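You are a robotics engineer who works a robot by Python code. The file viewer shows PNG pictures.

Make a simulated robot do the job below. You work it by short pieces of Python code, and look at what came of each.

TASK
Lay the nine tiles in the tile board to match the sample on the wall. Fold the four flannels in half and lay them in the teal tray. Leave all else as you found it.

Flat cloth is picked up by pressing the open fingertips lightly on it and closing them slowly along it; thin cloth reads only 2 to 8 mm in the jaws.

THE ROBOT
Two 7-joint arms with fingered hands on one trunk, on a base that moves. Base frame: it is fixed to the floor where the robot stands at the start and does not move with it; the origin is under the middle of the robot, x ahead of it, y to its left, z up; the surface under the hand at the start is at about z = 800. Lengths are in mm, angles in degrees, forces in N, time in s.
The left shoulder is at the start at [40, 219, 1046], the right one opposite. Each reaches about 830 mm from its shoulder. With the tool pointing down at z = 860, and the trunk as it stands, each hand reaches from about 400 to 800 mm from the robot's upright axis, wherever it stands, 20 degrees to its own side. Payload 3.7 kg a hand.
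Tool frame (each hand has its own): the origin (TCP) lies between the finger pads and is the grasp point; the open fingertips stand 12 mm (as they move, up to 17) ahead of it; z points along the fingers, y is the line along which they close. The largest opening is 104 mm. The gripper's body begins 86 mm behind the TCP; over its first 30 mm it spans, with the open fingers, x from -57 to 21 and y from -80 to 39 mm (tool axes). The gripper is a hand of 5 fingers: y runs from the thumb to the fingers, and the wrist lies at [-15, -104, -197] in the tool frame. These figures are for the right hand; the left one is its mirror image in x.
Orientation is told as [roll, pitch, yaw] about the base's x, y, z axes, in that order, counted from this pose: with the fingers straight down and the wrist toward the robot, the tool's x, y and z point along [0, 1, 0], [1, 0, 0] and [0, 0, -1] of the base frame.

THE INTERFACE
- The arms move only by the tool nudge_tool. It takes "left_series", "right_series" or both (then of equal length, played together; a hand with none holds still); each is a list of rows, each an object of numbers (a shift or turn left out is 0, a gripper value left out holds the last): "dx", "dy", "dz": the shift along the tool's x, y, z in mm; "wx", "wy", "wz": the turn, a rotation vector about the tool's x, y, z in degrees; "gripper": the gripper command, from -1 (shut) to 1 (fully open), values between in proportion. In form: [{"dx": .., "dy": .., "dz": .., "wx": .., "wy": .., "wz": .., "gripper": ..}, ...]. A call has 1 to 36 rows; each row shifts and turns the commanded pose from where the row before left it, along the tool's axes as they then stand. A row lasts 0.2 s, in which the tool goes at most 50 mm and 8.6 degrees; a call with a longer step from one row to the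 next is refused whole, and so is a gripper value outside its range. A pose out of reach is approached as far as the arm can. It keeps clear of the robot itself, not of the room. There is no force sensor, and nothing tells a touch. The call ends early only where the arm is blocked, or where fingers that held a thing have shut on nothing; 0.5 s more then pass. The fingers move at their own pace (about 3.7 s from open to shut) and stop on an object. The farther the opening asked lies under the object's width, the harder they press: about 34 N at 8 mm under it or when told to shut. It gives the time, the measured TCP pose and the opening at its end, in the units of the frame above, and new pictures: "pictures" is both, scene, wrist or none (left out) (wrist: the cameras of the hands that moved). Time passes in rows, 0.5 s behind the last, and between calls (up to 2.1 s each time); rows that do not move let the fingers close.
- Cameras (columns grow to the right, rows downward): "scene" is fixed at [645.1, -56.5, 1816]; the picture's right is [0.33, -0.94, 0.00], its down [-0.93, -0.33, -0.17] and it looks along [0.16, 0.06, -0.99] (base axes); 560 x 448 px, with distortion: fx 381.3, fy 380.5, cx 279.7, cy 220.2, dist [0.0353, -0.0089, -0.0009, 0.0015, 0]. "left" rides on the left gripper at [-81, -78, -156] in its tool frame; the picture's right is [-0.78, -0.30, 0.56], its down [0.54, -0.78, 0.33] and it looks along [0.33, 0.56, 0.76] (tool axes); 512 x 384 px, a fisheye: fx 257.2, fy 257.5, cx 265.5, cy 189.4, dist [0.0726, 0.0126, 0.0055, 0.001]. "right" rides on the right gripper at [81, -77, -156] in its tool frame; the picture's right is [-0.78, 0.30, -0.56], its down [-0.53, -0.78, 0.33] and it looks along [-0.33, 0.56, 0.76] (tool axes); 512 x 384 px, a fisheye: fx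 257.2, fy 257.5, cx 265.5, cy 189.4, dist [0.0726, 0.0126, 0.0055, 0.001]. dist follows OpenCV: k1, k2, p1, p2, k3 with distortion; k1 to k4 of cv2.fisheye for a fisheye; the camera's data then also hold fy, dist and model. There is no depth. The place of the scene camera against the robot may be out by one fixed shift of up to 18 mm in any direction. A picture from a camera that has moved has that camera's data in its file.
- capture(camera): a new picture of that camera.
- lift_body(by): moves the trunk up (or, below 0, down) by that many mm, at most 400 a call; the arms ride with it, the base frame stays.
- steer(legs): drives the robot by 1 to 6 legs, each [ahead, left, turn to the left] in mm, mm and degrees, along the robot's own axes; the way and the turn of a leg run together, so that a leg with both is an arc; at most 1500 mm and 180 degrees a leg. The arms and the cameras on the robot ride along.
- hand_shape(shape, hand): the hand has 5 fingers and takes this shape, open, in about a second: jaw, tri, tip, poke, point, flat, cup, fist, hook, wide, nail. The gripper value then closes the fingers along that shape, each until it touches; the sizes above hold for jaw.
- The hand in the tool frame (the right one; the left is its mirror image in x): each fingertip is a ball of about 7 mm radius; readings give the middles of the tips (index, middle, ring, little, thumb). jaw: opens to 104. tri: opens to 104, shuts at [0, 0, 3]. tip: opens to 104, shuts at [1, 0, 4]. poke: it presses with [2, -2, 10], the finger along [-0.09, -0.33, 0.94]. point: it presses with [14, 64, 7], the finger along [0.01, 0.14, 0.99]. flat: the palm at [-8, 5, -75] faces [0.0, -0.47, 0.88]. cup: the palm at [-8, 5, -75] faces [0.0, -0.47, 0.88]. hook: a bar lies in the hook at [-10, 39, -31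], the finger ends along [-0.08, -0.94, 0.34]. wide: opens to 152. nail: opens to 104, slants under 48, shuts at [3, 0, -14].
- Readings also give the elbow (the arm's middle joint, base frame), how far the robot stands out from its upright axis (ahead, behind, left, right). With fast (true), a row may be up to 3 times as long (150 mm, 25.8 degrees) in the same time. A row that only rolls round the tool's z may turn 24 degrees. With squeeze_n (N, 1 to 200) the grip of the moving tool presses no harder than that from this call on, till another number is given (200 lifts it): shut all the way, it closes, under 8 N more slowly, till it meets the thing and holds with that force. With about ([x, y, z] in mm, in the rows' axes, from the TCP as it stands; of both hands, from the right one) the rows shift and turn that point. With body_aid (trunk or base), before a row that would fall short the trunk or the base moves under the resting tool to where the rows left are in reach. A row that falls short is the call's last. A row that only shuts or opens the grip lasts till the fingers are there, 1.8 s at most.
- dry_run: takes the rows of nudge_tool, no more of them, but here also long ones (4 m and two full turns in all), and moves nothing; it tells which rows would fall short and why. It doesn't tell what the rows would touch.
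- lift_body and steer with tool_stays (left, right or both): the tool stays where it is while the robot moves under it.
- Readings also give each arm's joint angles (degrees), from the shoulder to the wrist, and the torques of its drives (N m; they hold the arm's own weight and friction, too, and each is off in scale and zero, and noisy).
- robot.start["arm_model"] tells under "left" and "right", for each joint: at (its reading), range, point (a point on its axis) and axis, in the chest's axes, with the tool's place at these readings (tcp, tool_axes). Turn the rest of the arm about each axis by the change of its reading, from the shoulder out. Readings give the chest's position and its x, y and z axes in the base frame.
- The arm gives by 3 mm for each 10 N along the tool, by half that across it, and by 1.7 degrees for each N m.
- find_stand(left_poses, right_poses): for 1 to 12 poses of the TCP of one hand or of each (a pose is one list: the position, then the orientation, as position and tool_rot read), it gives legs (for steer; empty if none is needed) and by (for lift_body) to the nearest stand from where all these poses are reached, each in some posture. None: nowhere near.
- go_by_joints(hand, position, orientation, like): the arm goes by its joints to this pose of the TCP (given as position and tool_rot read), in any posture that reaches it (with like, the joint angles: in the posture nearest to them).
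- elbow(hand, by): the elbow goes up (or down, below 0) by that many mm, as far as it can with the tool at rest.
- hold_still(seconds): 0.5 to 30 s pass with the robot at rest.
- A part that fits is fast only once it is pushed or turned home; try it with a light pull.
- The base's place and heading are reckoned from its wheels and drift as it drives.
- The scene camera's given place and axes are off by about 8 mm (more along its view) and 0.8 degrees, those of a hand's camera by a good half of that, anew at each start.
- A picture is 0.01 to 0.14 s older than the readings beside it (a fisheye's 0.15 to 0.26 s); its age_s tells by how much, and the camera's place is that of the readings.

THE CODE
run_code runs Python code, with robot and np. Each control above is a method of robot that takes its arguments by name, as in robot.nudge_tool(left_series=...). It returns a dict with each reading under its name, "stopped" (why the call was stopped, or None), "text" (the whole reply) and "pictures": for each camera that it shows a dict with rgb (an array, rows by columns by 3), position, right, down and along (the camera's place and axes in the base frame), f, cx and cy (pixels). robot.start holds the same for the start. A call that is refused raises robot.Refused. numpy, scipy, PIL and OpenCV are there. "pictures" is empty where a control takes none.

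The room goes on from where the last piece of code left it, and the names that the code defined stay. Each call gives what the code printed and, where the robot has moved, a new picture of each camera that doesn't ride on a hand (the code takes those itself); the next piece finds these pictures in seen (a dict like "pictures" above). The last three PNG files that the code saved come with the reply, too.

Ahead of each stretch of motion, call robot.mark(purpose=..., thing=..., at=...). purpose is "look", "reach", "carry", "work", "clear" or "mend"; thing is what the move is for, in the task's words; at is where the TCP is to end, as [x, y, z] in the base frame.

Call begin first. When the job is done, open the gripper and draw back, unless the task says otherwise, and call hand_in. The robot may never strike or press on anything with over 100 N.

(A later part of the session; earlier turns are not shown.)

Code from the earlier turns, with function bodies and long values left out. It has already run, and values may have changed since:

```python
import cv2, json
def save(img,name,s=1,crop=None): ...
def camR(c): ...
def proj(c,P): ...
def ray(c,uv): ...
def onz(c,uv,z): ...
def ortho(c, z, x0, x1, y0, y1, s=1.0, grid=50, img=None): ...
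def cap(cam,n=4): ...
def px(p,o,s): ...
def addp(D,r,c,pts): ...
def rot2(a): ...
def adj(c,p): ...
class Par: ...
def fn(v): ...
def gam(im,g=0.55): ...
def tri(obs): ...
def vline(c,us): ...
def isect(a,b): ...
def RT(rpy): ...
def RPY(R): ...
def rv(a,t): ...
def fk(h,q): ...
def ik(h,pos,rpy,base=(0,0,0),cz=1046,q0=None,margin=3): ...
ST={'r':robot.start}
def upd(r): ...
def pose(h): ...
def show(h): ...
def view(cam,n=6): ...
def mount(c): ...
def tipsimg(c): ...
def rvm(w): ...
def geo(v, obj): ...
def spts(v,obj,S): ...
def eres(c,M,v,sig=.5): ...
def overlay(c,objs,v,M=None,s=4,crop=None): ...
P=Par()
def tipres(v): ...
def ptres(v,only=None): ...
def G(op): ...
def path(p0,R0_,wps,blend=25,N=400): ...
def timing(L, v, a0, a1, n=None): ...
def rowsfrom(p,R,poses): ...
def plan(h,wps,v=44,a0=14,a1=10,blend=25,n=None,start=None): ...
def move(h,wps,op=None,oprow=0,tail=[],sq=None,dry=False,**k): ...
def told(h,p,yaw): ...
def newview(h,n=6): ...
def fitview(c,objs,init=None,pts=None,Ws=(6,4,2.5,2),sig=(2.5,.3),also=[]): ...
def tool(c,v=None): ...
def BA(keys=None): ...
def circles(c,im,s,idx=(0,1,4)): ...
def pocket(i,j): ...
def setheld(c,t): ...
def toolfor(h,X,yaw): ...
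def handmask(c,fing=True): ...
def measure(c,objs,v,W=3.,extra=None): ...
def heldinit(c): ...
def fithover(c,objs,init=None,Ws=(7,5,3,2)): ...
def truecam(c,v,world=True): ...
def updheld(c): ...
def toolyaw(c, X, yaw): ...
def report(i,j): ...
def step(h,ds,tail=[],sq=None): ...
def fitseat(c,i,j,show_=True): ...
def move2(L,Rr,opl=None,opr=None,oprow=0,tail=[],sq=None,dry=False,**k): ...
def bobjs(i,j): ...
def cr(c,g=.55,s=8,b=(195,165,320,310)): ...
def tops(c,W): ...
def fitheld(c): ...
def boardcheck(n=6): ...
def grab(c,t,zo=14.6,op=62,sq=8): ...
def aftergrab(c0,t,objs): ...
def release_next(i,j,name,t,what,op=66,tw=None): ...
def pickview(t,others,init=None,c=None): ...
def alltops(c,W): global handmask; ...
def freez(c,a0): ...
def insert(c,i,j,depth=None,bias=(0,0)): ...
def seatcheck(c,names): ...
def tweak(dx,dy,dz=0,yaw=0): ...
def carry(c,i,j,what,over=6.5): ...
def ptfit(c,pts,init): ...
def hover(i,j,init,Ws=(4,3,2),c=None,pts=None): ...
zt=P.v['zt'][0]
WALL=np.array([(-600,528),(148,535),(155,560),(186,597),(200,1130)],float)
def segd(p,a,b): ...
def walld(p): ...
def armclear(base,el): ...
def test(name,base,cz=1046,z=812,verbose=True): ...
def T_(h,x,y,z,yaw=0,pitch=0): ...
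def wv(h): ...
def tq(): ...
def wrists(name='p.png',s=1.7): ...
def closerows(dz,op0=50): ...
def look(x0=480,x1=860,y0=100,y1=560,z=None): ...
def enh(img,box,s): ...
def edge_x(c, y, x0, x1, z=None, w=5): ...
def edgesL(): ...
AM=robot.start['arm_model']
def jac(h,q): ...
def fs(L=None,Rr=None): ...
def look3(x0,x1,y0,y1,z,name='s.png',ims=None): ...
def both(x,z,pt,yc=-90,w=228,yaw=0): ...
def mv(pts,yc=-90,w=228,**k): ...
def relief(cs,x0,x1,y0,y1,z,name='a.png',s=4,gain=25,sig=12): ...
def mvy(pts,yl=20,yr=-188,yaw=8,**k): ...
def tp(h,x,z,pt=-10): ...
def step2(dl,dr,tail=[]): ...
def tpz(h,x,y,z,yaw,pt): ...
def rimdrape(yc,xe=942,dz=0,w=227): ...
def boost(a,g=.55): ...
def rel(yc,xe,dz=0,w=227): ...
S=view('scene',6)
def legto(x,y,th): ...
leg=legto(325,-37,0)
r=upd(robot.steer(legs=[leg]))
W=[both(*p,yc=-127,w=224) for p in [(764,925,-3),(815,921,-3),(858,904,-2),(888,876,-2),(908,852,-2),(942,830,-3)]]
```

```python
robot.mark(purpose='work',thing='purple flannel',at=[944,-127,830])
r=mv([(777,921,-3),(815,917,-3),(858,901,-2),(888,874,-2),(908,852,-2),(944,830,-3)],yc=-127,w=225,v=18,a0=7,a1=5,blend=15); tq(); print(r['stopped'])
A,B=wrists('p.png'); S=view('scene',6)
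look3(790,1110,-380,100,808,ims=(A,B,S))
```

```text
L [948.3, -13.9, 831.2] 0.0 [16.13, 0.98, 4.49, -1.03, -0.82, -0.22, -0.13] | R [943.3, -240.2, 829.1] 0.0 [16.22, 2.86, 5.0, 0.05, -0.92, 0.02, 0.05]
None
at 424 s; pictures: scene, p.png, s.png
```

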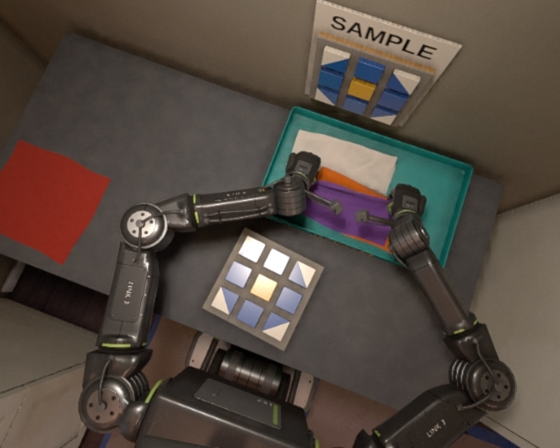

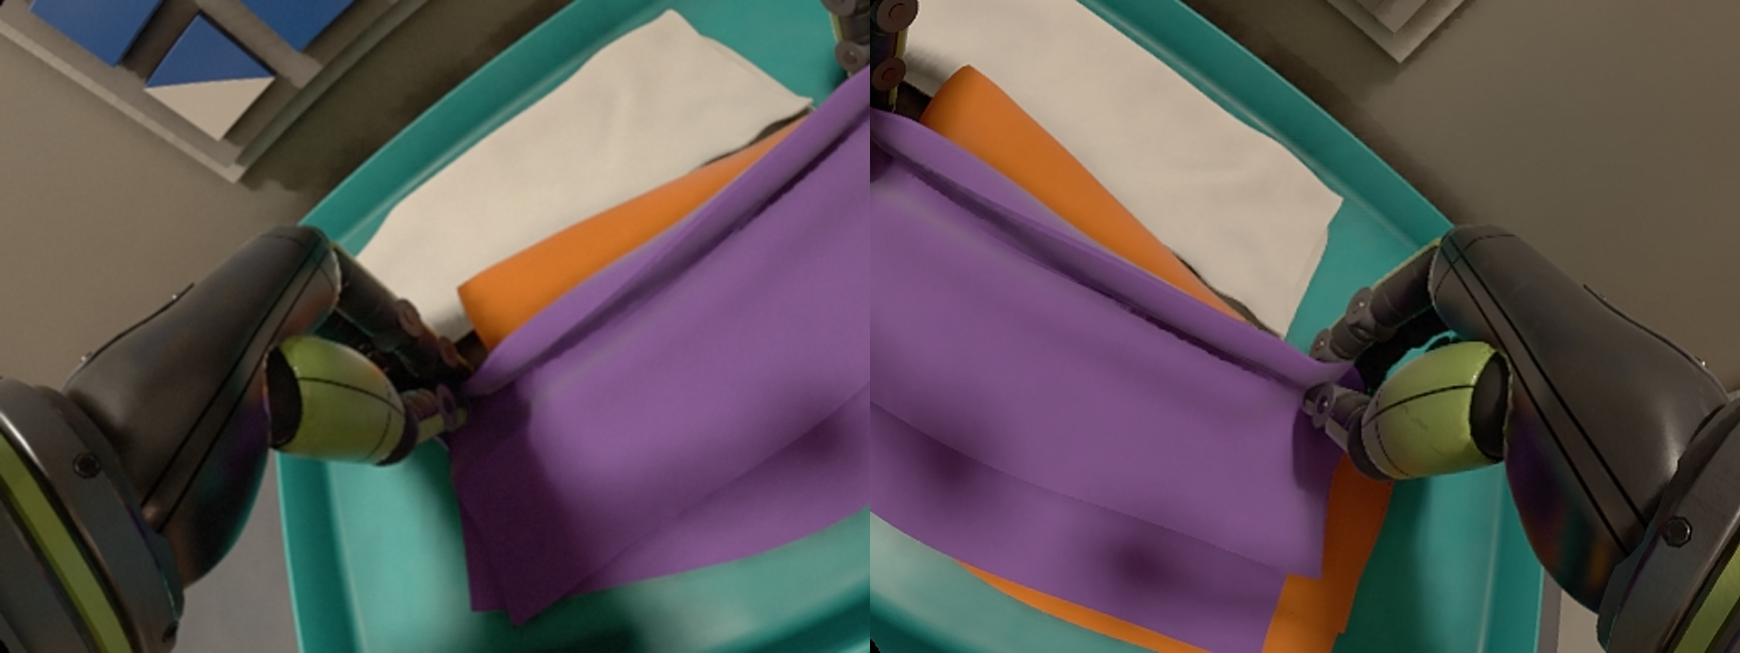

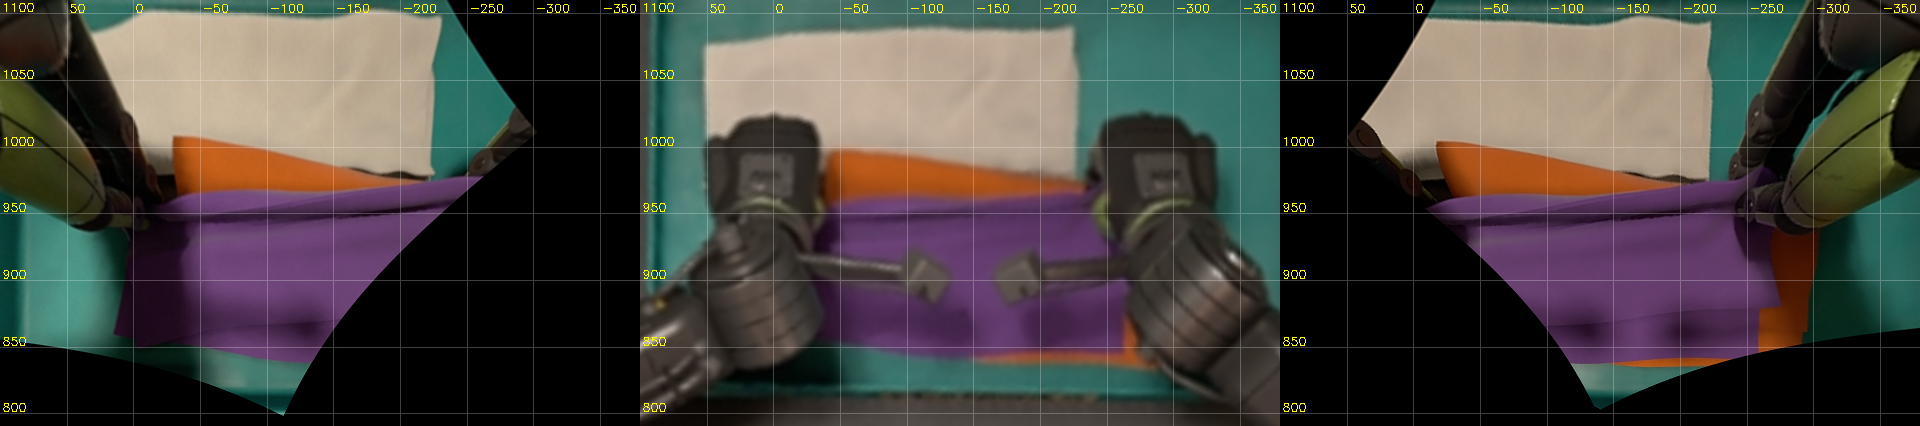

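```python
robot.mark(purpose='clear',thing='purple flannel',at=[904,-127,929])
r=rel(-127,944,dz=4,w=225); print(r['stopped'])
A,B=wrists('p.png'); S=view('scene',6)
look3(790,1110,-380,100,808,ims=(A,B,S))
```

```text
L [950.1, -13.2, 830.8] 25.5 [16.08, -0.05, 5.25, 0.07, -0.7, 0.14, 0.03] | R [945.4, -241.0, 826.1] 23.7 [16.36, 0.68, 5.32, 0.9, -0.5, -0.27, 0.07]
L [908.3, -14.2, 931.6] 70.6 [16.16, -0.15, 5.45, -1.46, -0.66, 0.15, -0.06] | R [903.1, -241.5, 927.4] 72.7 [15.1, 0.47, 5.26, 0.07, -0.53, -0.3, 0.08]
None
at 429 s; pictures: scene, a.png, p.png, s.png
```

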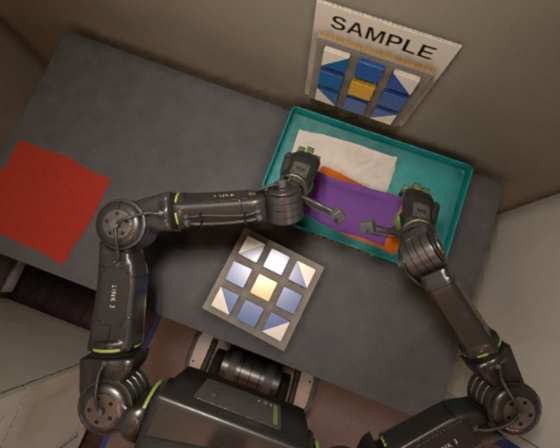

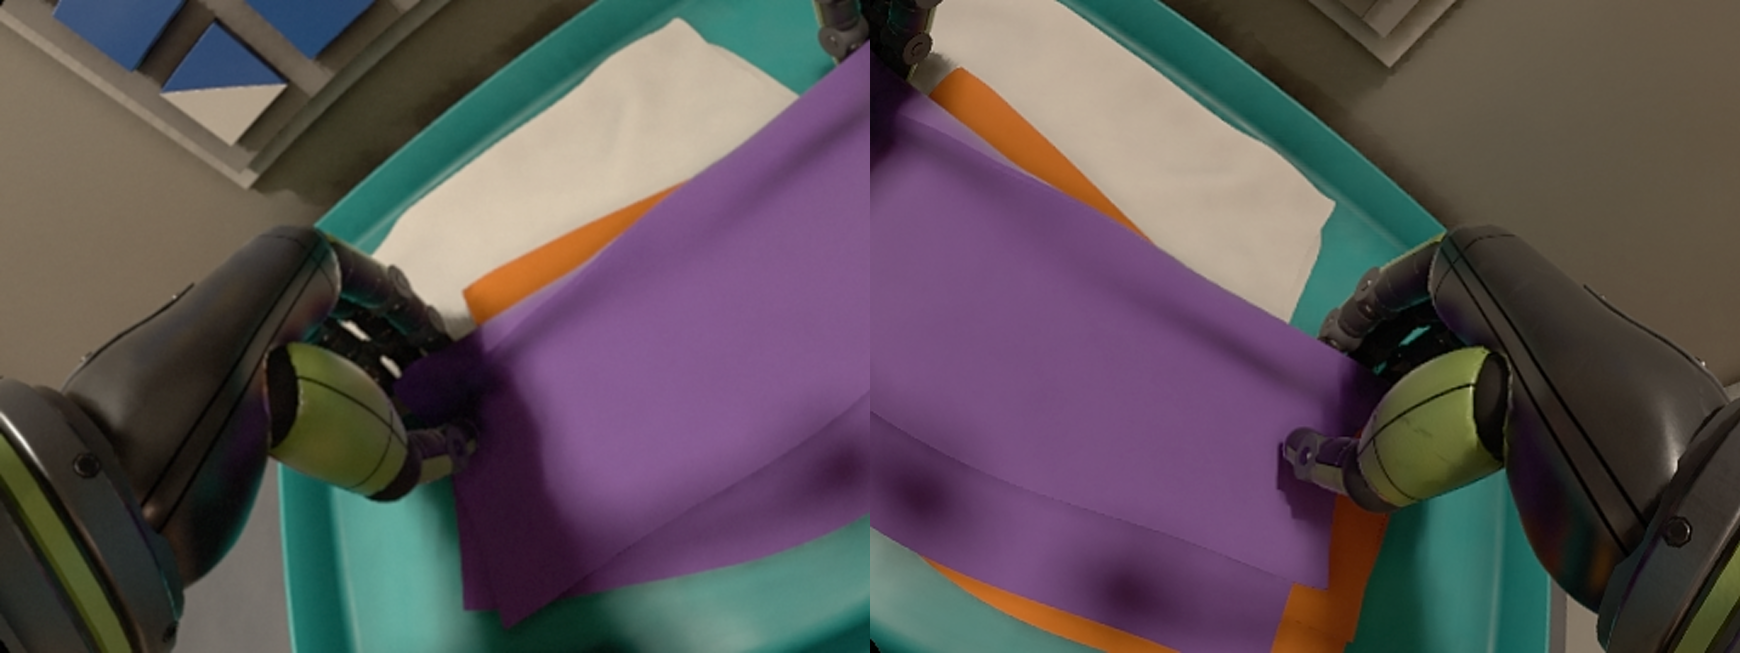

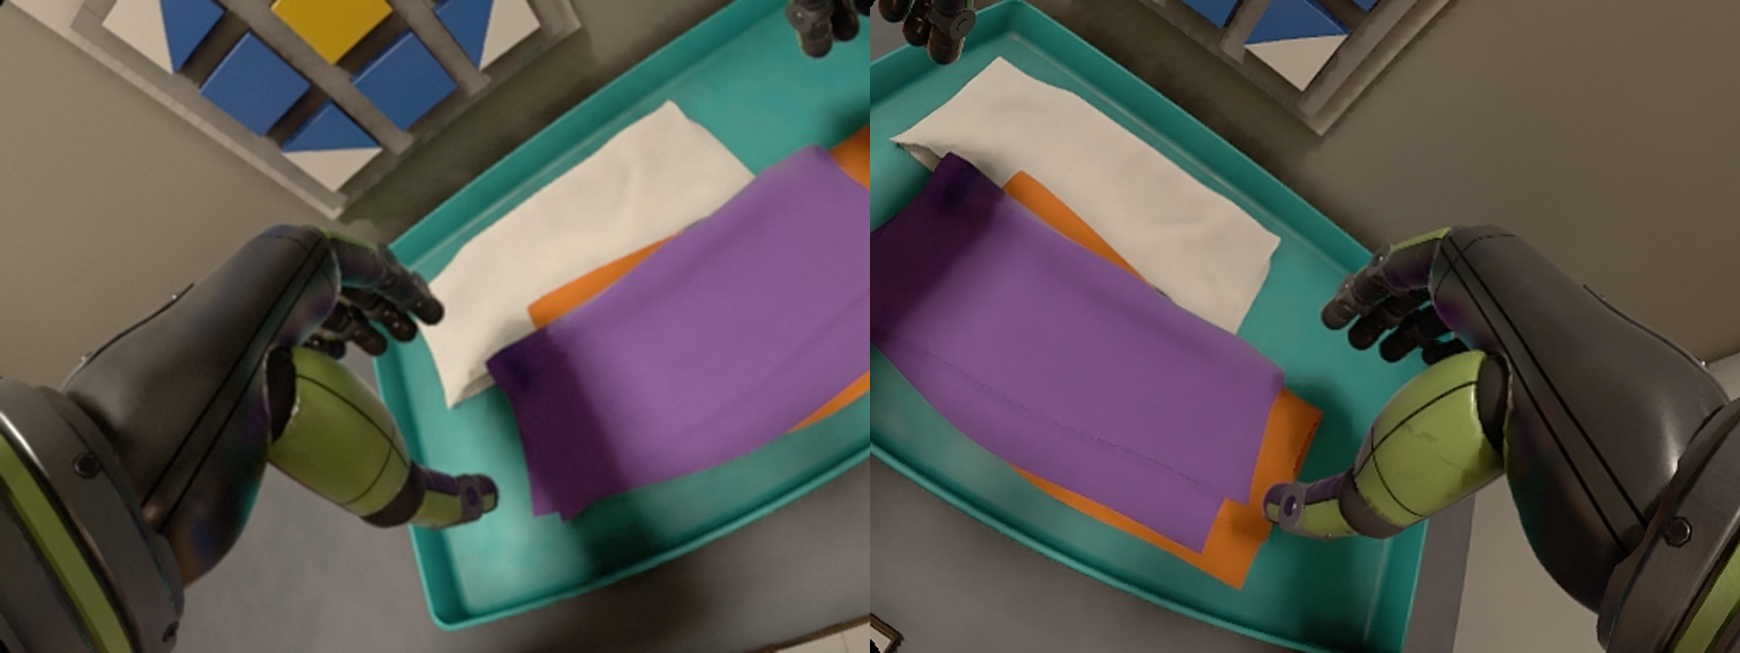

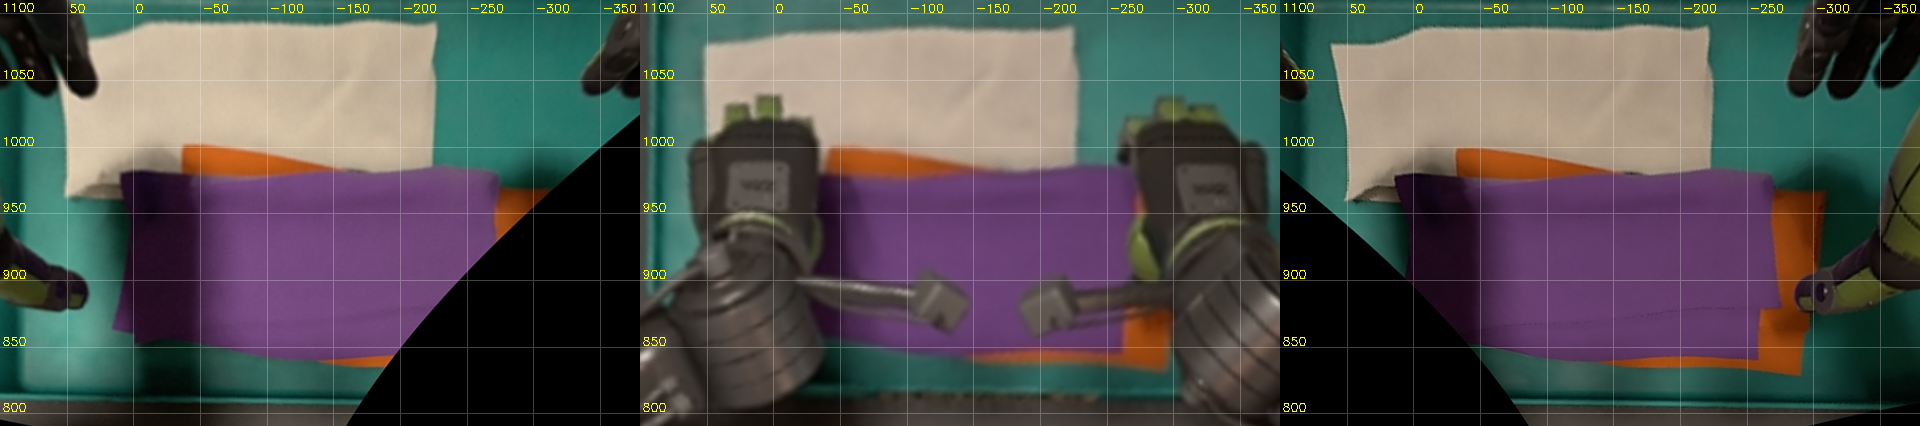

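```python
qL=np.array(ST['r']['left_joint angles']); qR=np.array(ST['r']['right_joint angles']); print(qL,qR)
print(AM['left']['range'],AM['right']['range']); print(WALL)
print(ST['r']['stands out'],ST['r']['chest position'],ST['r']['trunk travel left (down, up)'])
save(ortho(truecam(S,P.v),zt+1,440,860,430,830,2.0),'red.png')
for base in [(412,301,14),(400,330,14),(380,300,20),(330,210,30),(360,260,25),(400,280,25),(400,250,35),(380,330,10),(350,300,15)]:
    test('red',base)
```

```text
[ 99.2  19.2 -87.9  86.4  61.2 -80.4  69. ] [  95.3   45.7  -83.1   98.1 -117.1   75.5 -125.7]
[[-66.0, 170.0], [-23.0, 147.0], [-147.0, 147.0], [2.0, 144.0], [-164.0, 164.0], [-115.0, 115.0], [-172.0, 172.0]] [[-66.0, 170.0], [-23.0, 147.0], [-147.0, 147.0], [2.0, 144.0], [-164.0, 164.0], [-115.0, 115.0], [-172.0, 172.0]]
[[-600.  528.]
 [ 148.  535.]
 [ 155.  560.]
 [ 186.  597.]
 [ 200. 1130.]]
[660.0, 410.0, 370.0, 500.0] [323.3, -43.4, 1042.8] [-281.0, 191.0]
red (412, 301, 14) 1046 L 0.1 [ 86. 103. -95. 131.  76. -47.  14.] elb [ 268.  814. 1048.] clr 76 base 83 | R 15.8 [  89.  -18.  -96.  106. -117.  110.  -42.] [ 760.  283. 1039.]
red (400, 330, 14) 1046 L 0.2 [ 86.  99. -96. 134.  70. -48.  24.] elb [ 277.  851. 1046.] clr 84 base 55 | R 0.0 [  93.  -17.  -98.  109. -113.  110.  -38.] [ 749.  309. 1059.]
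red (380, 300, 20) 1046 L 0.1 [ 86.  86. -94. 123.  75. -48.  18.] elb [ 271.  829. 1043.] clr 79 base 60 | R 0.1 [  92.  -14.  -98.  104. -113.  109.  -41.] [ 742.  301. 1057.]
red (330, 210, 30) 1046 L 0.0 [ 84.  62. -89.  90.  91. -49.  -6.] elb [ 264.  736. 1030.] clr 74 base 102 | R 0.1 [  87.  -11.  -94.   86. -122.  110.  -54.] [ 699.  261. 1028.]
red (360, 260, 25) 1046 L 0.0 [ 86.  75. -92. 109.  82. -48.   8.] elb [ 264.  790. 1039.] clr 73 base 77 | R 0.0 [  90.  -12.  -97.   97. -116.  110.  -46.] [ 728.  285. 1045.]
red (400, 280, 25) 1046 L 0.0 [ 86.  82. -94. 119.  79. -47.  11.] elb [ 266.  803. 1041.] clr 75 base 89 | R 0.0 [  94.  -15.  -99.  103. -110.  110.  -36.] [ 756.  317. 1063.]
red (400, 250, 35) 1046 L 0.0 [ 85.  66. -91. 105.  86. -48.   2.] elb [ 263.  766. 1034.] clr 73 base 110 | R 0.0 [  95.  -10. -100.  102. -107.  110.  -32.] [ 767.  330. 1069.]
red (380, 330, 10) 1046 L 0.0 [ 86. 102. -96. 134.  69. -48.  25.] elb [ 278.  854. 1047.] clr 85 base 40 | R 0.0 [  91.  -18.  -97.  106. -117.  110.  -46.] [ 727.  286. 1047.]
red (350, 300, 15) 1046 L 0.2 [ 87.  89. -94. 122.  74. -48.  20.] elb [ 272.  834. 1044.] clr 79 base 40 | R 0.0 [  88.  -14.  -96.  100. -121.  110.  -51.] [ 710.  271. 1034.]
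at 429 s; pictures: red.png
```

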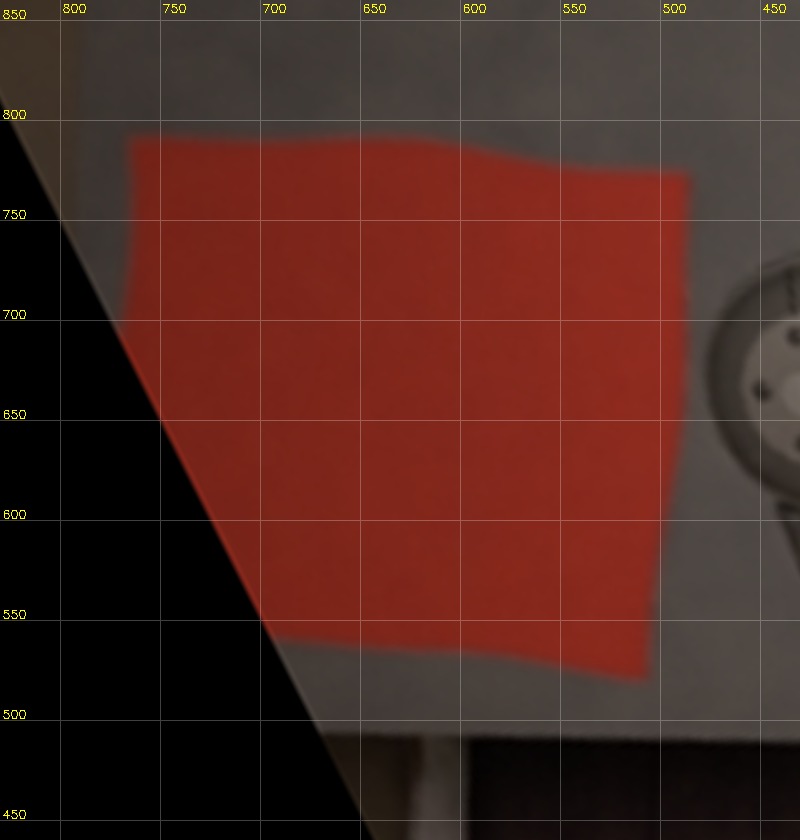

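```python
res=[]
for bx in (340,365,385):
  for by in (80,110,140,170,200):
    for th in (15,20,25,30,35,40):
        base=(bx,by,th)
        a=ik('left',[663,745,812],[0,0,-3.3],base,1043,qL,5); b=ik('right',[650,519,812],[0,0,0],base,1043,qR,5)
        if a[0]<1 and b[0]<1:
            res.append((round(armclear(base,a[2])),base,a[1].round(),a[2].round(),b[1].round(),b[2].round()))
res.sort(key=lambda t:-t[0])
for t in res[:30]: print(*t)
```

```text
114 (340, 110, 40) [ 82.  39. -80.  52. 103. -59. -37.] [ 306.  609. 1011.] [  85.  -15.  -90.   65. -128.  107.  -64.] [ 673.  238. 1017.]
113 (365, 110, 40) [ 82.  44. -81.  58. 104. -58. -36.] [ 302.  615. 1012.] [  85.  -18.  -90.   65. -127.  108.  -62.] [ 685.  245. 1016.]
98 (385, 140, 40) [ 82.  51. -83.  72. 101. -55. -28.] [ 285.  649. 1016.] [  87.  -15.  -94.   76. -120.  110.  -53.] [ 719.  268. 1030.]
95 (365, 140, 40) [ 82.  47. -83.  68. 101. -56. -28.] [ 286.  647. 1014.] [  87.  -13.  -93.   76. -122.  110.  -56.] [ 710.  261. 1026.]
92 (340, 140, 40) [ 82.  42. -82.  63. 100. -56. -29.] [ 288.  643. 1012.] [  85.  -10.  -91.   76. -126.  110.  -60.] [ 697.  252. 1016.]
90 (340, 140, 35) [ 82.  52. -84.  69. 101. -55. -26.] [ 282.  656. 1017.] [  85.  -16.  -91.   70. -128.  108.  -63.] [ 678.  241. 1016.]
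86 (385, 170, 40) [ 83.  53. -85.  81.  98. -53. -20.] [ 275.  679. 1020.] [  90.  -11.  -97.   85. -115.  110.  -47.] [ 739.  286. 1042.]
84 (365, 170, 35) [ 83.  58. -86.  82.  97. -52. -18.] [ 272.  688. 1023.] [  87.  -14.  -94.   81. -121.  110.  -54.] [ 714.  264. 1028.]
84 (365, 170, 40) [ 83.  49. -85.  77.  98. -53. -20.] [ 275.  678. 1018.] [  89.   -9.  -96.   85. -117.  110.  -49.] [ 730.  277. 1039.]
84 (385, 170, 35) [ 83.  62. -87.  86.  98. -51. -18.] [ 272.  688. 1025.] [  88.  -16.  -95.   81. -119.  110.  -51.] [ 724.  272. 1033.]
81 (340, 170, 30) [ 83.  62. -87.  83.  97. -51. -16.] [ 270.  696. 1026.] [  84.  -17.  -91.   76. -127.  108.  -62.] [ 683.  244. 1015.]
80 (340, 170, 35) [ 83.  53. -85.  77.  97. -52. -18.] [ 272.  687. 1020.] [  85.  -11.  -92.   80. -125.  110.  -58.] [ 701.  255. 1019.]
78 (340, 170, 40) [ 83.  45. -84.  71.  97. -54. -21.] [ 276.  675. 1015.] [  87.   -5.  -94.   85. -121.  110.  -53.] [ 717.  266. 1029.]
78 (385, 200, 40) [ 84.  54. -87.  88.  94. -51. -13.] [ 267.  709. 1023.] [  92.   -7.  -98.   94. -112.  110.  -41.] [ 754.  303. 1054.]
77 (365, 200, 35) [ 84.  59. -88.  89.  93. -50. -10.] [ 266.  719. 1026.] [  90.  -10.  -96.   90. -117.  110.  -49.] [ 732.  280. 1041.]
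77 (365, 200, 40) [ 83.  51. -87.  84.  94. -52. -13.] [ 267.  709. 1021.] [  91.   -5.  -97.   94. -114.  110.  -44.] [ 746.  294. 1048.]
77 (385, 200, 35) [ 84.  63. -88.  93.  94. -50. -11.] [ 266.  718. 1028.] [  91.  -12.  -97.   90. -115.  110.  -46.] [ 741.  289. 1045.]
76 (365, 200, 30) [ 84.  68. -89.  94.  93. -49.  -9.] [ 265.  726. 1031.] [  88.  -15.  -94.   86. -121.  110.  -53.] [ 717.  267. 1030.]
76 (385, 200, 30) [ 85.  71. -90.  97.  93. -49. -10.] [ 265.  724. 1033.] [  89.  -17.  -95.   86. -118.  110.  -50.] [ 727.  276. 1036.]
75 (340, 200, 25) [ 85.  72. -90.  94.  93. -49.  -7.] [ 264.  732. 1033.] [  84.  -18.  -92.   81. -127.  109.  -62.] [ 685.  246. 1015.]
75 (340, 200, 30) [ 84.  63. -89.  90.  93. -50.  -9.] [ 265.  726. 1028.] [  86.  -12.  -93.   85. -124.  110.  -58.] [ 703.  257. 1021.]
73 (340, 200, 35) [ 84.  55. -87.  85.  93. -51. -11.] [ 266.  718. 1023.] [  88.   -7.  -94.   89. -121.  110.  -53.] [ 719.  269. 1031.]
69 (340, 200, 40) [ 83.  46. -86.  79.  93. -52. -13.] [ 268.  707. 1018.] [  90.   -1.  -96.   94. -117.  110.  -48.] [ 734.  281. 1042.]
at 429 s; pictures: none, as the robot has not moved
```

```python
S=view('scene',8)
save(cv2.resize(boost(S['rgb'][280:448,60:420],.6),None,fx=4.5,fy=4.5,interpolation=cv2.INTER_CUBIC),'sc.png')
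s0=robot.start['pictures']['scene'] if 'pictures' in robot.start else None
if s0 is not None: save(cv2.resize(boost(s0['rgb'],.7),None,fx=2,fy=2,interpolation=cv2.INTER_CUBIC),'s0.png')
print(robot.start['text'][:3000])
```

```text
time_s: 0.0
left_position: [561.0, 189.5, 1023.1]
left_tool_rot: [-0.1, -0.1, 0.5]
left_opening: 103.5
left_shape: jaw
left_fingertips: [[-5.5, 57.4, 3.3], [10.6, 59.4, 3.4], [27.5, 60.1, -0.3], [43.5, 56.9, -18.8], [-0.4, -58.8, 1.8]]
left_joint angles: [88.9, 36.2, -54.2, 93.0, 59.8, -100.9, 44.6]
left_joint torques: [14.15, 0.46, 5.29, 0.09, -0.48, 0.55, 0.04]
left_elbow: [305.8, 394.2, 1053.0]
right_position: [537.6, -246.1, 1015.0]
right_tool_rot: [-0.1, 0.4, 0.5]
right_opening: 103.7
right_shape: jaw
right_fingertips: [[5.7, 58.1, 2.2], [-10.5, 58.4, 5.0], [-27.8, 59.3, 0.4], [-43.4, 56.5, -18.9], [-0.2, -59.5, 1.9]]
right_joint angles: [83.4, 44.5, -47.2, 98.5, -118.1, 102.1, -140.9]
right_joint torques: [14.92, 1.06, 3.96, 0.92, -0.35, -0.42, 0.07]
right_elbow: [275.8, -431.1, 1033.0]
trunk travel left (down, up): [-283.0, 188.0]
robot x, y, heading: [-2.9, 0.4, 0.1]
stands out: [640.0, 400.0, 470.0, 510.0]
chest position: [2.1, -0.3, 1045.6]
chest axes: [[1.0, 0.0, -0.0022], [0.0, 1.0, 0.0003], [0.0022, -0.0003, 1.0]]
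at 429 s; pictures: sc.png, s0.png
```

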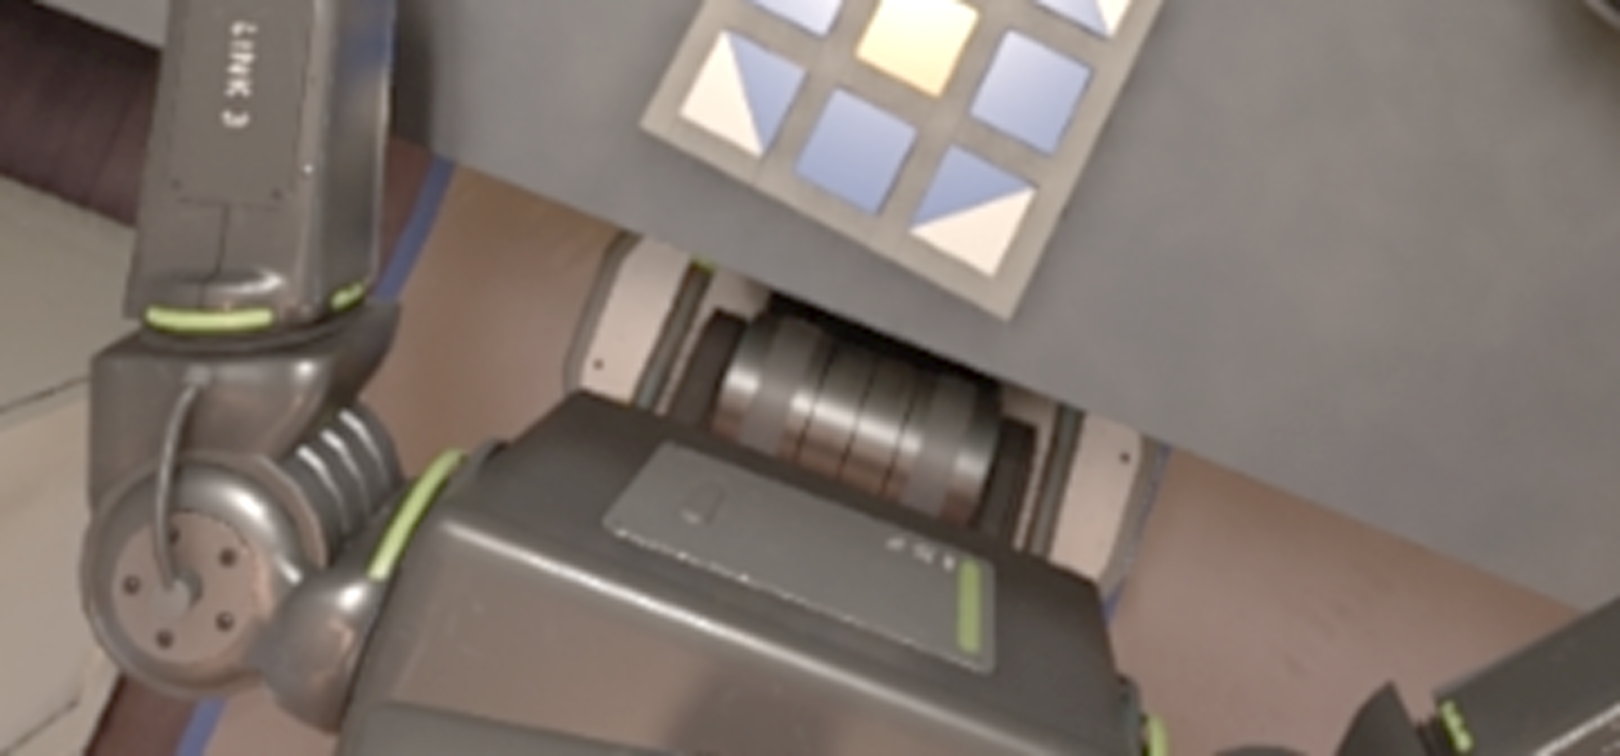

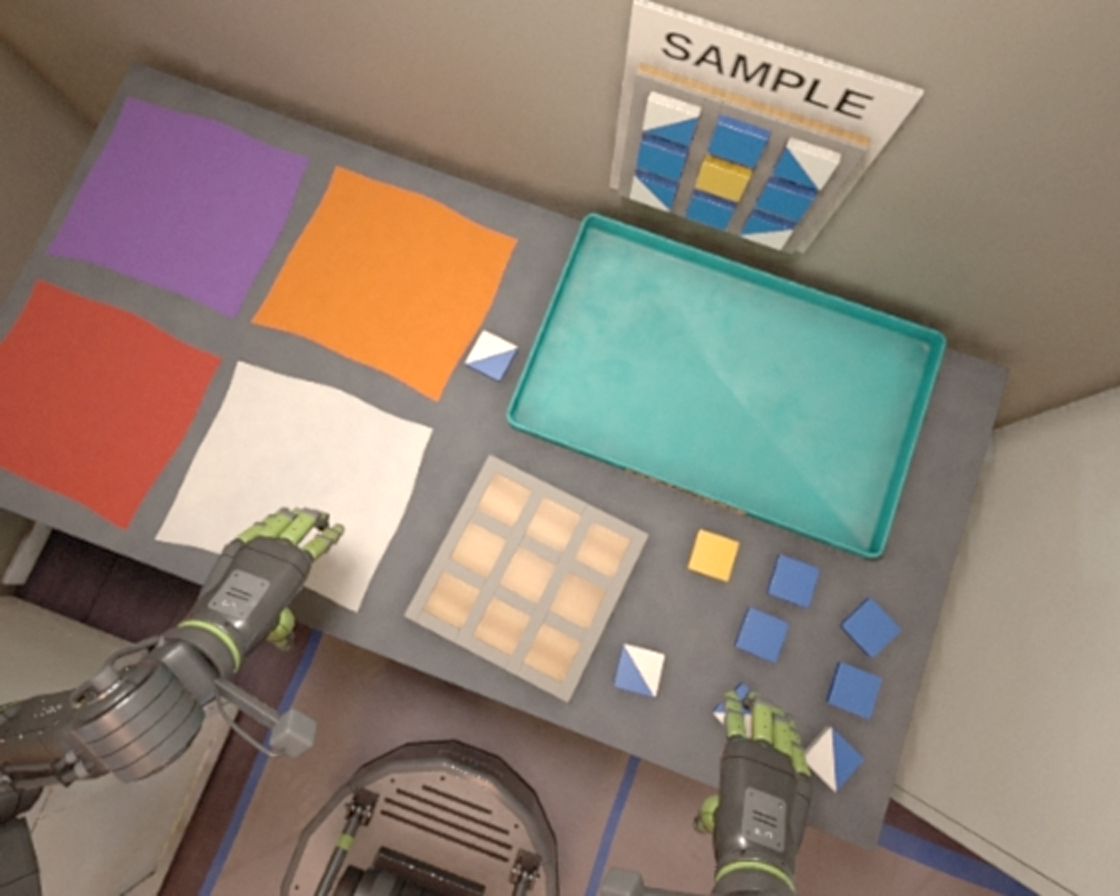

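```python
c=truecam(S,P.v)
def ray(c,u,v):
    K=np.array([[c['f'],0,c['cx']],[0,c.get('fy',c['f']),c['cy']],[0,0,1.]]); n=cv2.undistortPoints(np.array([[[u,v]]],float),K,np.array(c['dist'],float))[0,0]
    d=np.array(c['right'])*n[0]+np.array(c['down'])*n[1]+np.array(c['along']); return d/-d[2]
for nm,(u,v) in dict(bl=(60+582/4.5,280+391/4.5),br=(60+1097/4.5,280+578/4.5),tl=(60+445/4.5,280+520/4.5)).items():
    d=ray(c,u,v); print(nm,d.round(3),[ (np.array(c['position'])+d*(c['position'][2]-z)).round() for z in (850,900,1100,1140)])
for base in [(340,115,40),(335,110,40),(335,105,42),(330,110,38),(340,100,45)]:
    for z in (812,880,985):
        a=ik('left',[663,745,z],[0,0,-3.3],base,1043,qL,4); b=ik('right',[650,519,z],[0,0,0],base,1043,qR,4)
        print(base,z,round(armclear(base,a[2])),round(a[0],1),a[1].round(),a[2].round(),round(b[0],1),b[1].round(),b[2].round())
```

```text
bl [-0.25  0.15 -1.  ] [array([408.,  95., 850.]), array([421.,  88., 900.]), array([ 472.,   58., 1100.]), array([ 482.,   52., 1140.])]
br [-0.25 -0.15 -1.  ] [array([ 413., -188.,  850.]), array([ 426., -180.,  900.]), array([ 475., -150., 1100.]), array([ 485., -144., 1140.])]
tl [-0.34  0.19 -1.  ] [array([327., 138., 850.]), array([344., 128., 900.]), array([ 412.,   90., 1100.]), array([ 426.,   82., 1140.])]
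(340, 115, 40) 812 110 0.0 [ 82.  40. -80.  54. 103. -59. -36.] [ 302.  614. 1011.] 0.1 [  85.  -14.  -90.   67. -128.  107.  -63.] [ 677.  240. 1016.]
(340, 115, 40) 880 111 0.3 [ 88.  40. -78.  54. 101. -66. -32.] [ 304.  616. 1039.] 0.0 [  93.  -14.  -87.   67. -121.  111.  -66.] [ 677.  241. 1061.]
(340, 115, 40) 985 130 0.3 [ 98.  35. -75.  46. 101. -78. -32.] [ 325.  606. 1089.] 0.0 [ 110.  -16.  -88.   60. -107.  111.  -71.] [ 658.  234. 1145.]
(335, 110, 40) 812 115 0.1 [ 82.  38. -79.  50. 103. -59. -37.] [ 307.  607. 1010.] 0.1 [  85.  -15.  -90.   65. -128.  106.  -65.] [ 670.  237. 1017.]
(335, 110, 40) 880 117 0.0 [ 88.  38. -78.  50. 102. -66. -34.] [ 309.  608. 1040.] 0.0 [  93.  -15.  -87.   65. -122.  110.  -67.] [ 670.  237. 1060.]
(335, 110, 40) 985 137 0.1 [ 99.  33. -75.  41. 100. -78. -34.] [ 331.  597. 1091.] 0.1 [ 109.  -16.  -87.   58. -109.  111.  -73.] [ 651.  231. 1141.]
(335, 105, 42) 812 125 0.2 [ 82.  33. -78.  44. 103. -61. -41.] [ 316.  593. 1010.] 0.1 [  85.  -13.  -90.   65. -128.  107.  -64.] [ 674.  238. 1017.]
(335, 105, 42) 880 127 0.1 [ 88.  33. -77.  44. 102. -68. -38.] [ 318.  594. 1041.] 0.0 [  93.  -13.  -87.   65. -122.  111.  -67.] [ 674.  239. 1060.]
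(335, 105, 42) 985 150 0.3 [ 99.  27. -74.  34. 101. -79. -38.] [ 342.  580. 1096.] 0.0 [ 109.  -15.  -89.   59. -108.  111.  -72.] [ 654.  232. 1143.]
(330, 110, 38) 812 111 0.0 [ 82.  41. -80.  52. 103. -59. -36.] [ 304.  612. 1011.] 0.2 [  85.  -17.  -91.   62. -128.  105.  -67.] [ 659.  232. 1018.]
(330, 110, 38) 880 113 0.0 [ 88.  41. -78.  52. 102. -66. -33.] [ 306.  613. 1040.] 0.1 [  93.  -17.  -87.   62. -123.  109.  -69.] [ 659.  232. 1061.]
(330, 110, 38) 985 132 0.0 [ 99.  36. -75.  44. 100. -78. -33.] [ 327.  603. 1090.] 0.1 [ 108.  -19.  -85.   55. -112.  111.  -76.] [ 640.  228. 1134.]
(340, 100, 45) 812 142 0.1 [ 83.  26. -77.  36. 103. -63. -45.] [ 330.  575. 1011.] 0.0 [  85.  -10.  -90.   67. -127.  108.  -62.] [ 684.  244. 1016.]
(340, 100, 45) 880 143 0.0 [ 89.  26. -76.  36. 102. -69. -42.] [ 332.  576. 1043.] 0.0 [  94.  -10.  -88.   67. -120.  111.  -64.] [ 684.  244. 1065.]
(340, 100, 45) 985 177 0.2 [100.  19. -73.  21. 101. -80. -45.] [ 365.  553. 1105.] 0.0 [ 110.  -12.  -91.   61. -105.  111.  -70.] [ 664.  236. 1149.]
at 429 s; pictures: none, as the robot has not moved
```

```python
BT=(335,110,40)
def conv(p,yaw,b_from,b_to):
    q=rot2(b_to[2]-b_from[2])@(np.array(p[:2],float)-b_from[:2])+np.array(b_to[:2]); return q,yaw+b_to[2]-b_from[2]
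b0=tuple(ST['r']['robot x, y, heading'])
cR,yw=conv((656.5,632),-2.5,BT,b0); print(cR,yw)
W=[both(903+(cR[0]-903)*t,927+(910-927)*t,-3+2*t,yc=-127+(cR[1]+127)*t,w=228,yaw=yw*t+1e-6) for t in (.33,.66,1)]
Wt=W+[both(cR[0],808,-.7,yc=cR[1],w=226,yaw=yw),both(cR[0],985,-3,yc=cR[1],w=226,yaw=yw)]
move2([a for a,b in Wt],[b for a,b in Wt],v=40,a0=10,a1=8,blend=5,dry=True)
```

```text
[901.8  154.36] -42.2
19 every row is in reach
left fingertips at the last pose, as now bent (base frame): [[1010.0, 204.0, 985.0], [1021.0, 217.0, 985.0], [1033.0, 229.0, 989.0], [1043.0, 240.0, 1002.0], [949.0, 267.0, 981.0]]
right fingertips at the last pose, as now bent (base frame): [[860.0, 45.0, 982.0], [849.0, 32.0, 982.0], [838.0, 19.0, 985.0], [829.0, 8.0, 999.0], [792.0, 99.0, 979.0]]
at 429 s; pictures: scene
```

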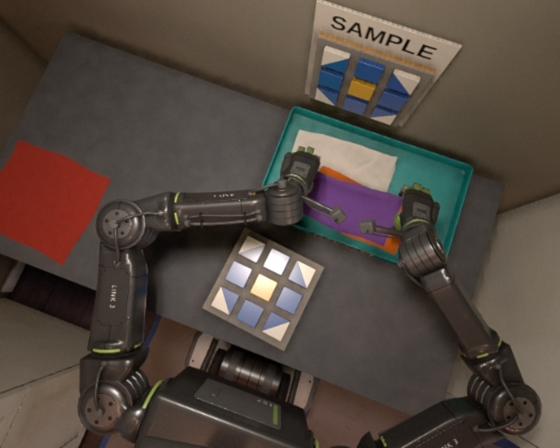

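```python
A=wv('left');B=wv('right')
save(np.concatenate([boost(ortho(truecam(A,P.v),805,810,1010,-110,60,4),.6),boost(ortho(truecam(B,P.v),809,810,1010,-330,-160,4),.6)],1),'z.png')
```

```text
at 429 s; pictures: z.png
```

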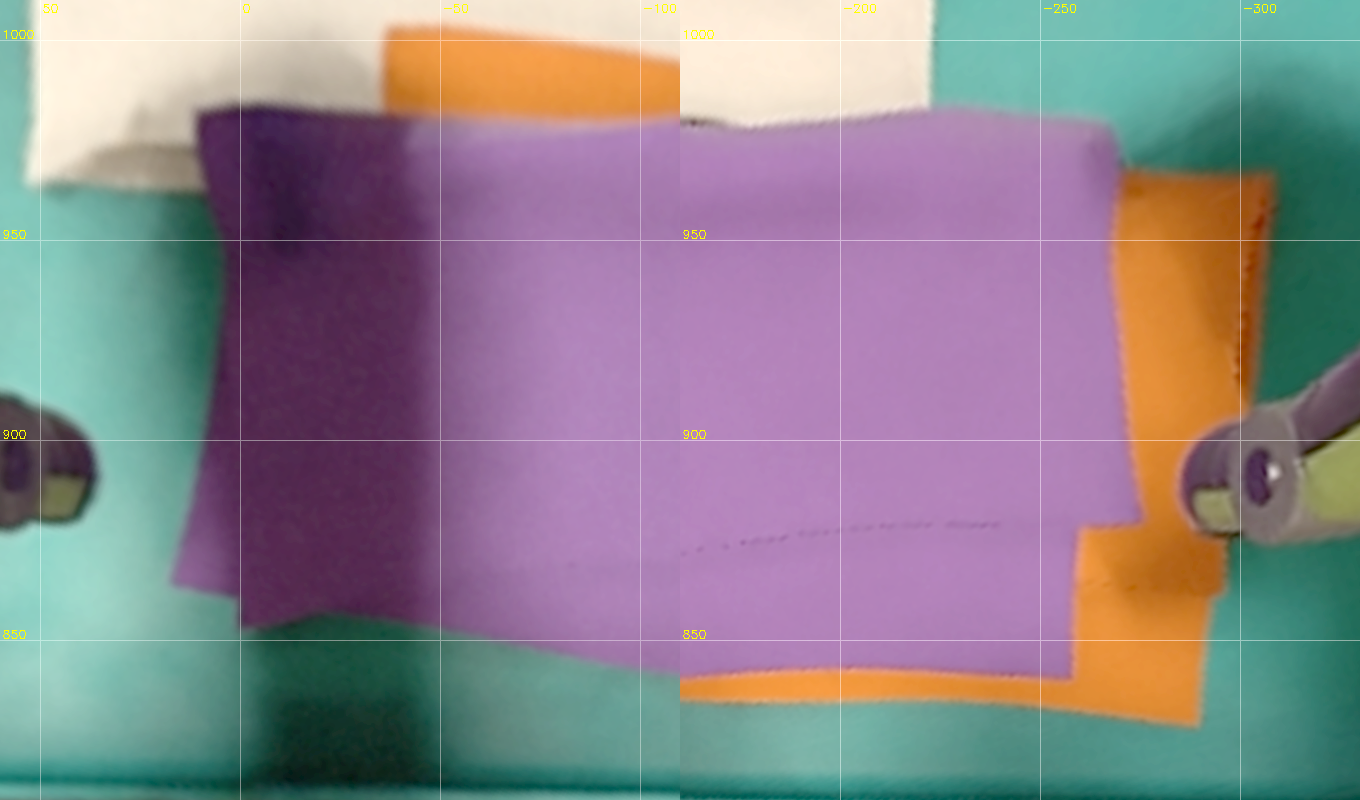

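```python
robot.mark(purpose='mend',thing='purple flannel',at=[883,-240,817])
r=move('right',[tpz('right',884,-240,845,-12,-1.7),tpz('right',884,-240,816,-12,-1.7)],op=50,v=24,a0=9,a1=3,blend=10); tq(); show('right')
A,B=wrists('a.png')
```

```text
L [907.9, -14.4, 931.6] 70.6 [15.45, 0.28, 6.1, -1.6, -0.76, 0.31, -0.03] | R [882.3, -241.2, 816.7] 49.0 [13.8, 1.22, 4.46, 0.86, -0.37, -0.05, 0.01]
right t 431.0 [882.3, -241.2, 816.7] [0.1, -1.6, -12.0] open 49.0 
  tips [[6.1, 32.5, 3.6], [-11.1, 32.3, 4.1], [-28.0, 32.6, 0.6], [-41.7, 34.2, -11.8], [-0.8, -32.0, 3.5]] 
  q [84.9, 45.1, -89.0, 103.4, -131.4, 76.5, -104.4] tq [13.8, 1.22, 4.46, 0.86, -0.37, -0.05, 0.01] elb [599.0, -471.9, 1023.0]
at 431 s; pictures: scene, a.png
```

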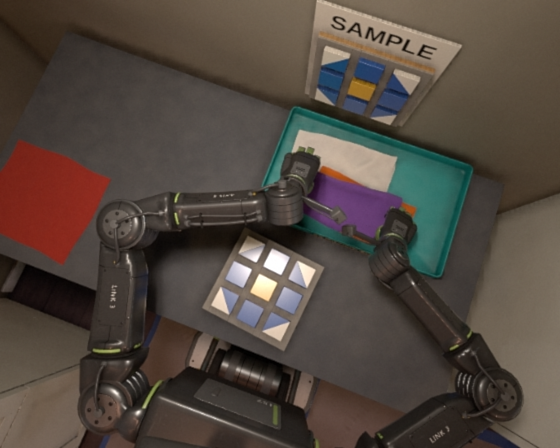

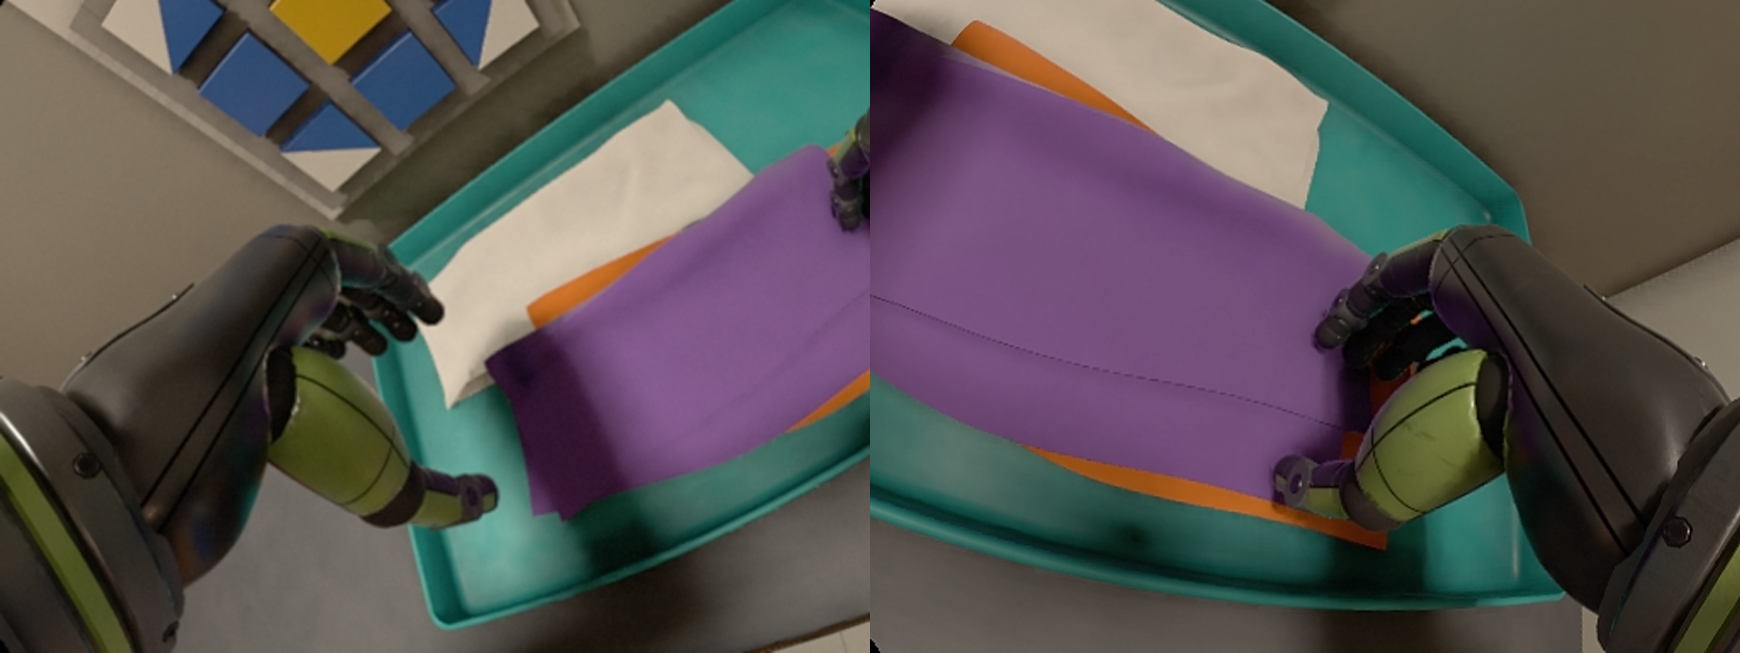

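```python
rows=[{'dz':1.3},{'dy':-1.5,'gripper':G(35)},{'dy':-3},{'dy':-3},{}]
r=upd(robot.nudge_tool(right_series=rows)); tq(); show('right')
A,B=wrists('p.png')
save(boost(ortho(truecam(B,P.v),809,810,1010,-330,-100,4),.6),'z.png')
```

```text
L [907.9, -14.4, 931.5] 70.6 [15.68, 0.57, 5.21, -1.22, -0.64, 0.32, -0.05] | R [874.7, -239.3, 815.1] 20.7 [13.62, 1.07, 4.06, 0.77, -0.16, 0.14, 0.0]
right t 432.4 [874.7, -239.3, 815.1] [0.2, -1.6, -12.0] open 20.7 
  tips [[5.7, 13.1, 3.2], [-10.8, 16.6, 3.0], [-27.7, 14.8, 1.5], [-42.9, 17.0, -12.6], [0.5, -8.1, 0.1]] 
  q [84.6, 45.6, -89.1, 105.2, -131.9, 77.1, -103.2] tq [13.62, 1.07, 4.06, 0.77, -0.16, 0.14, 0.0] elb [597.2, -474.1, 1022.0]
at 433 s; pictures: scene, p.png, z.png
```

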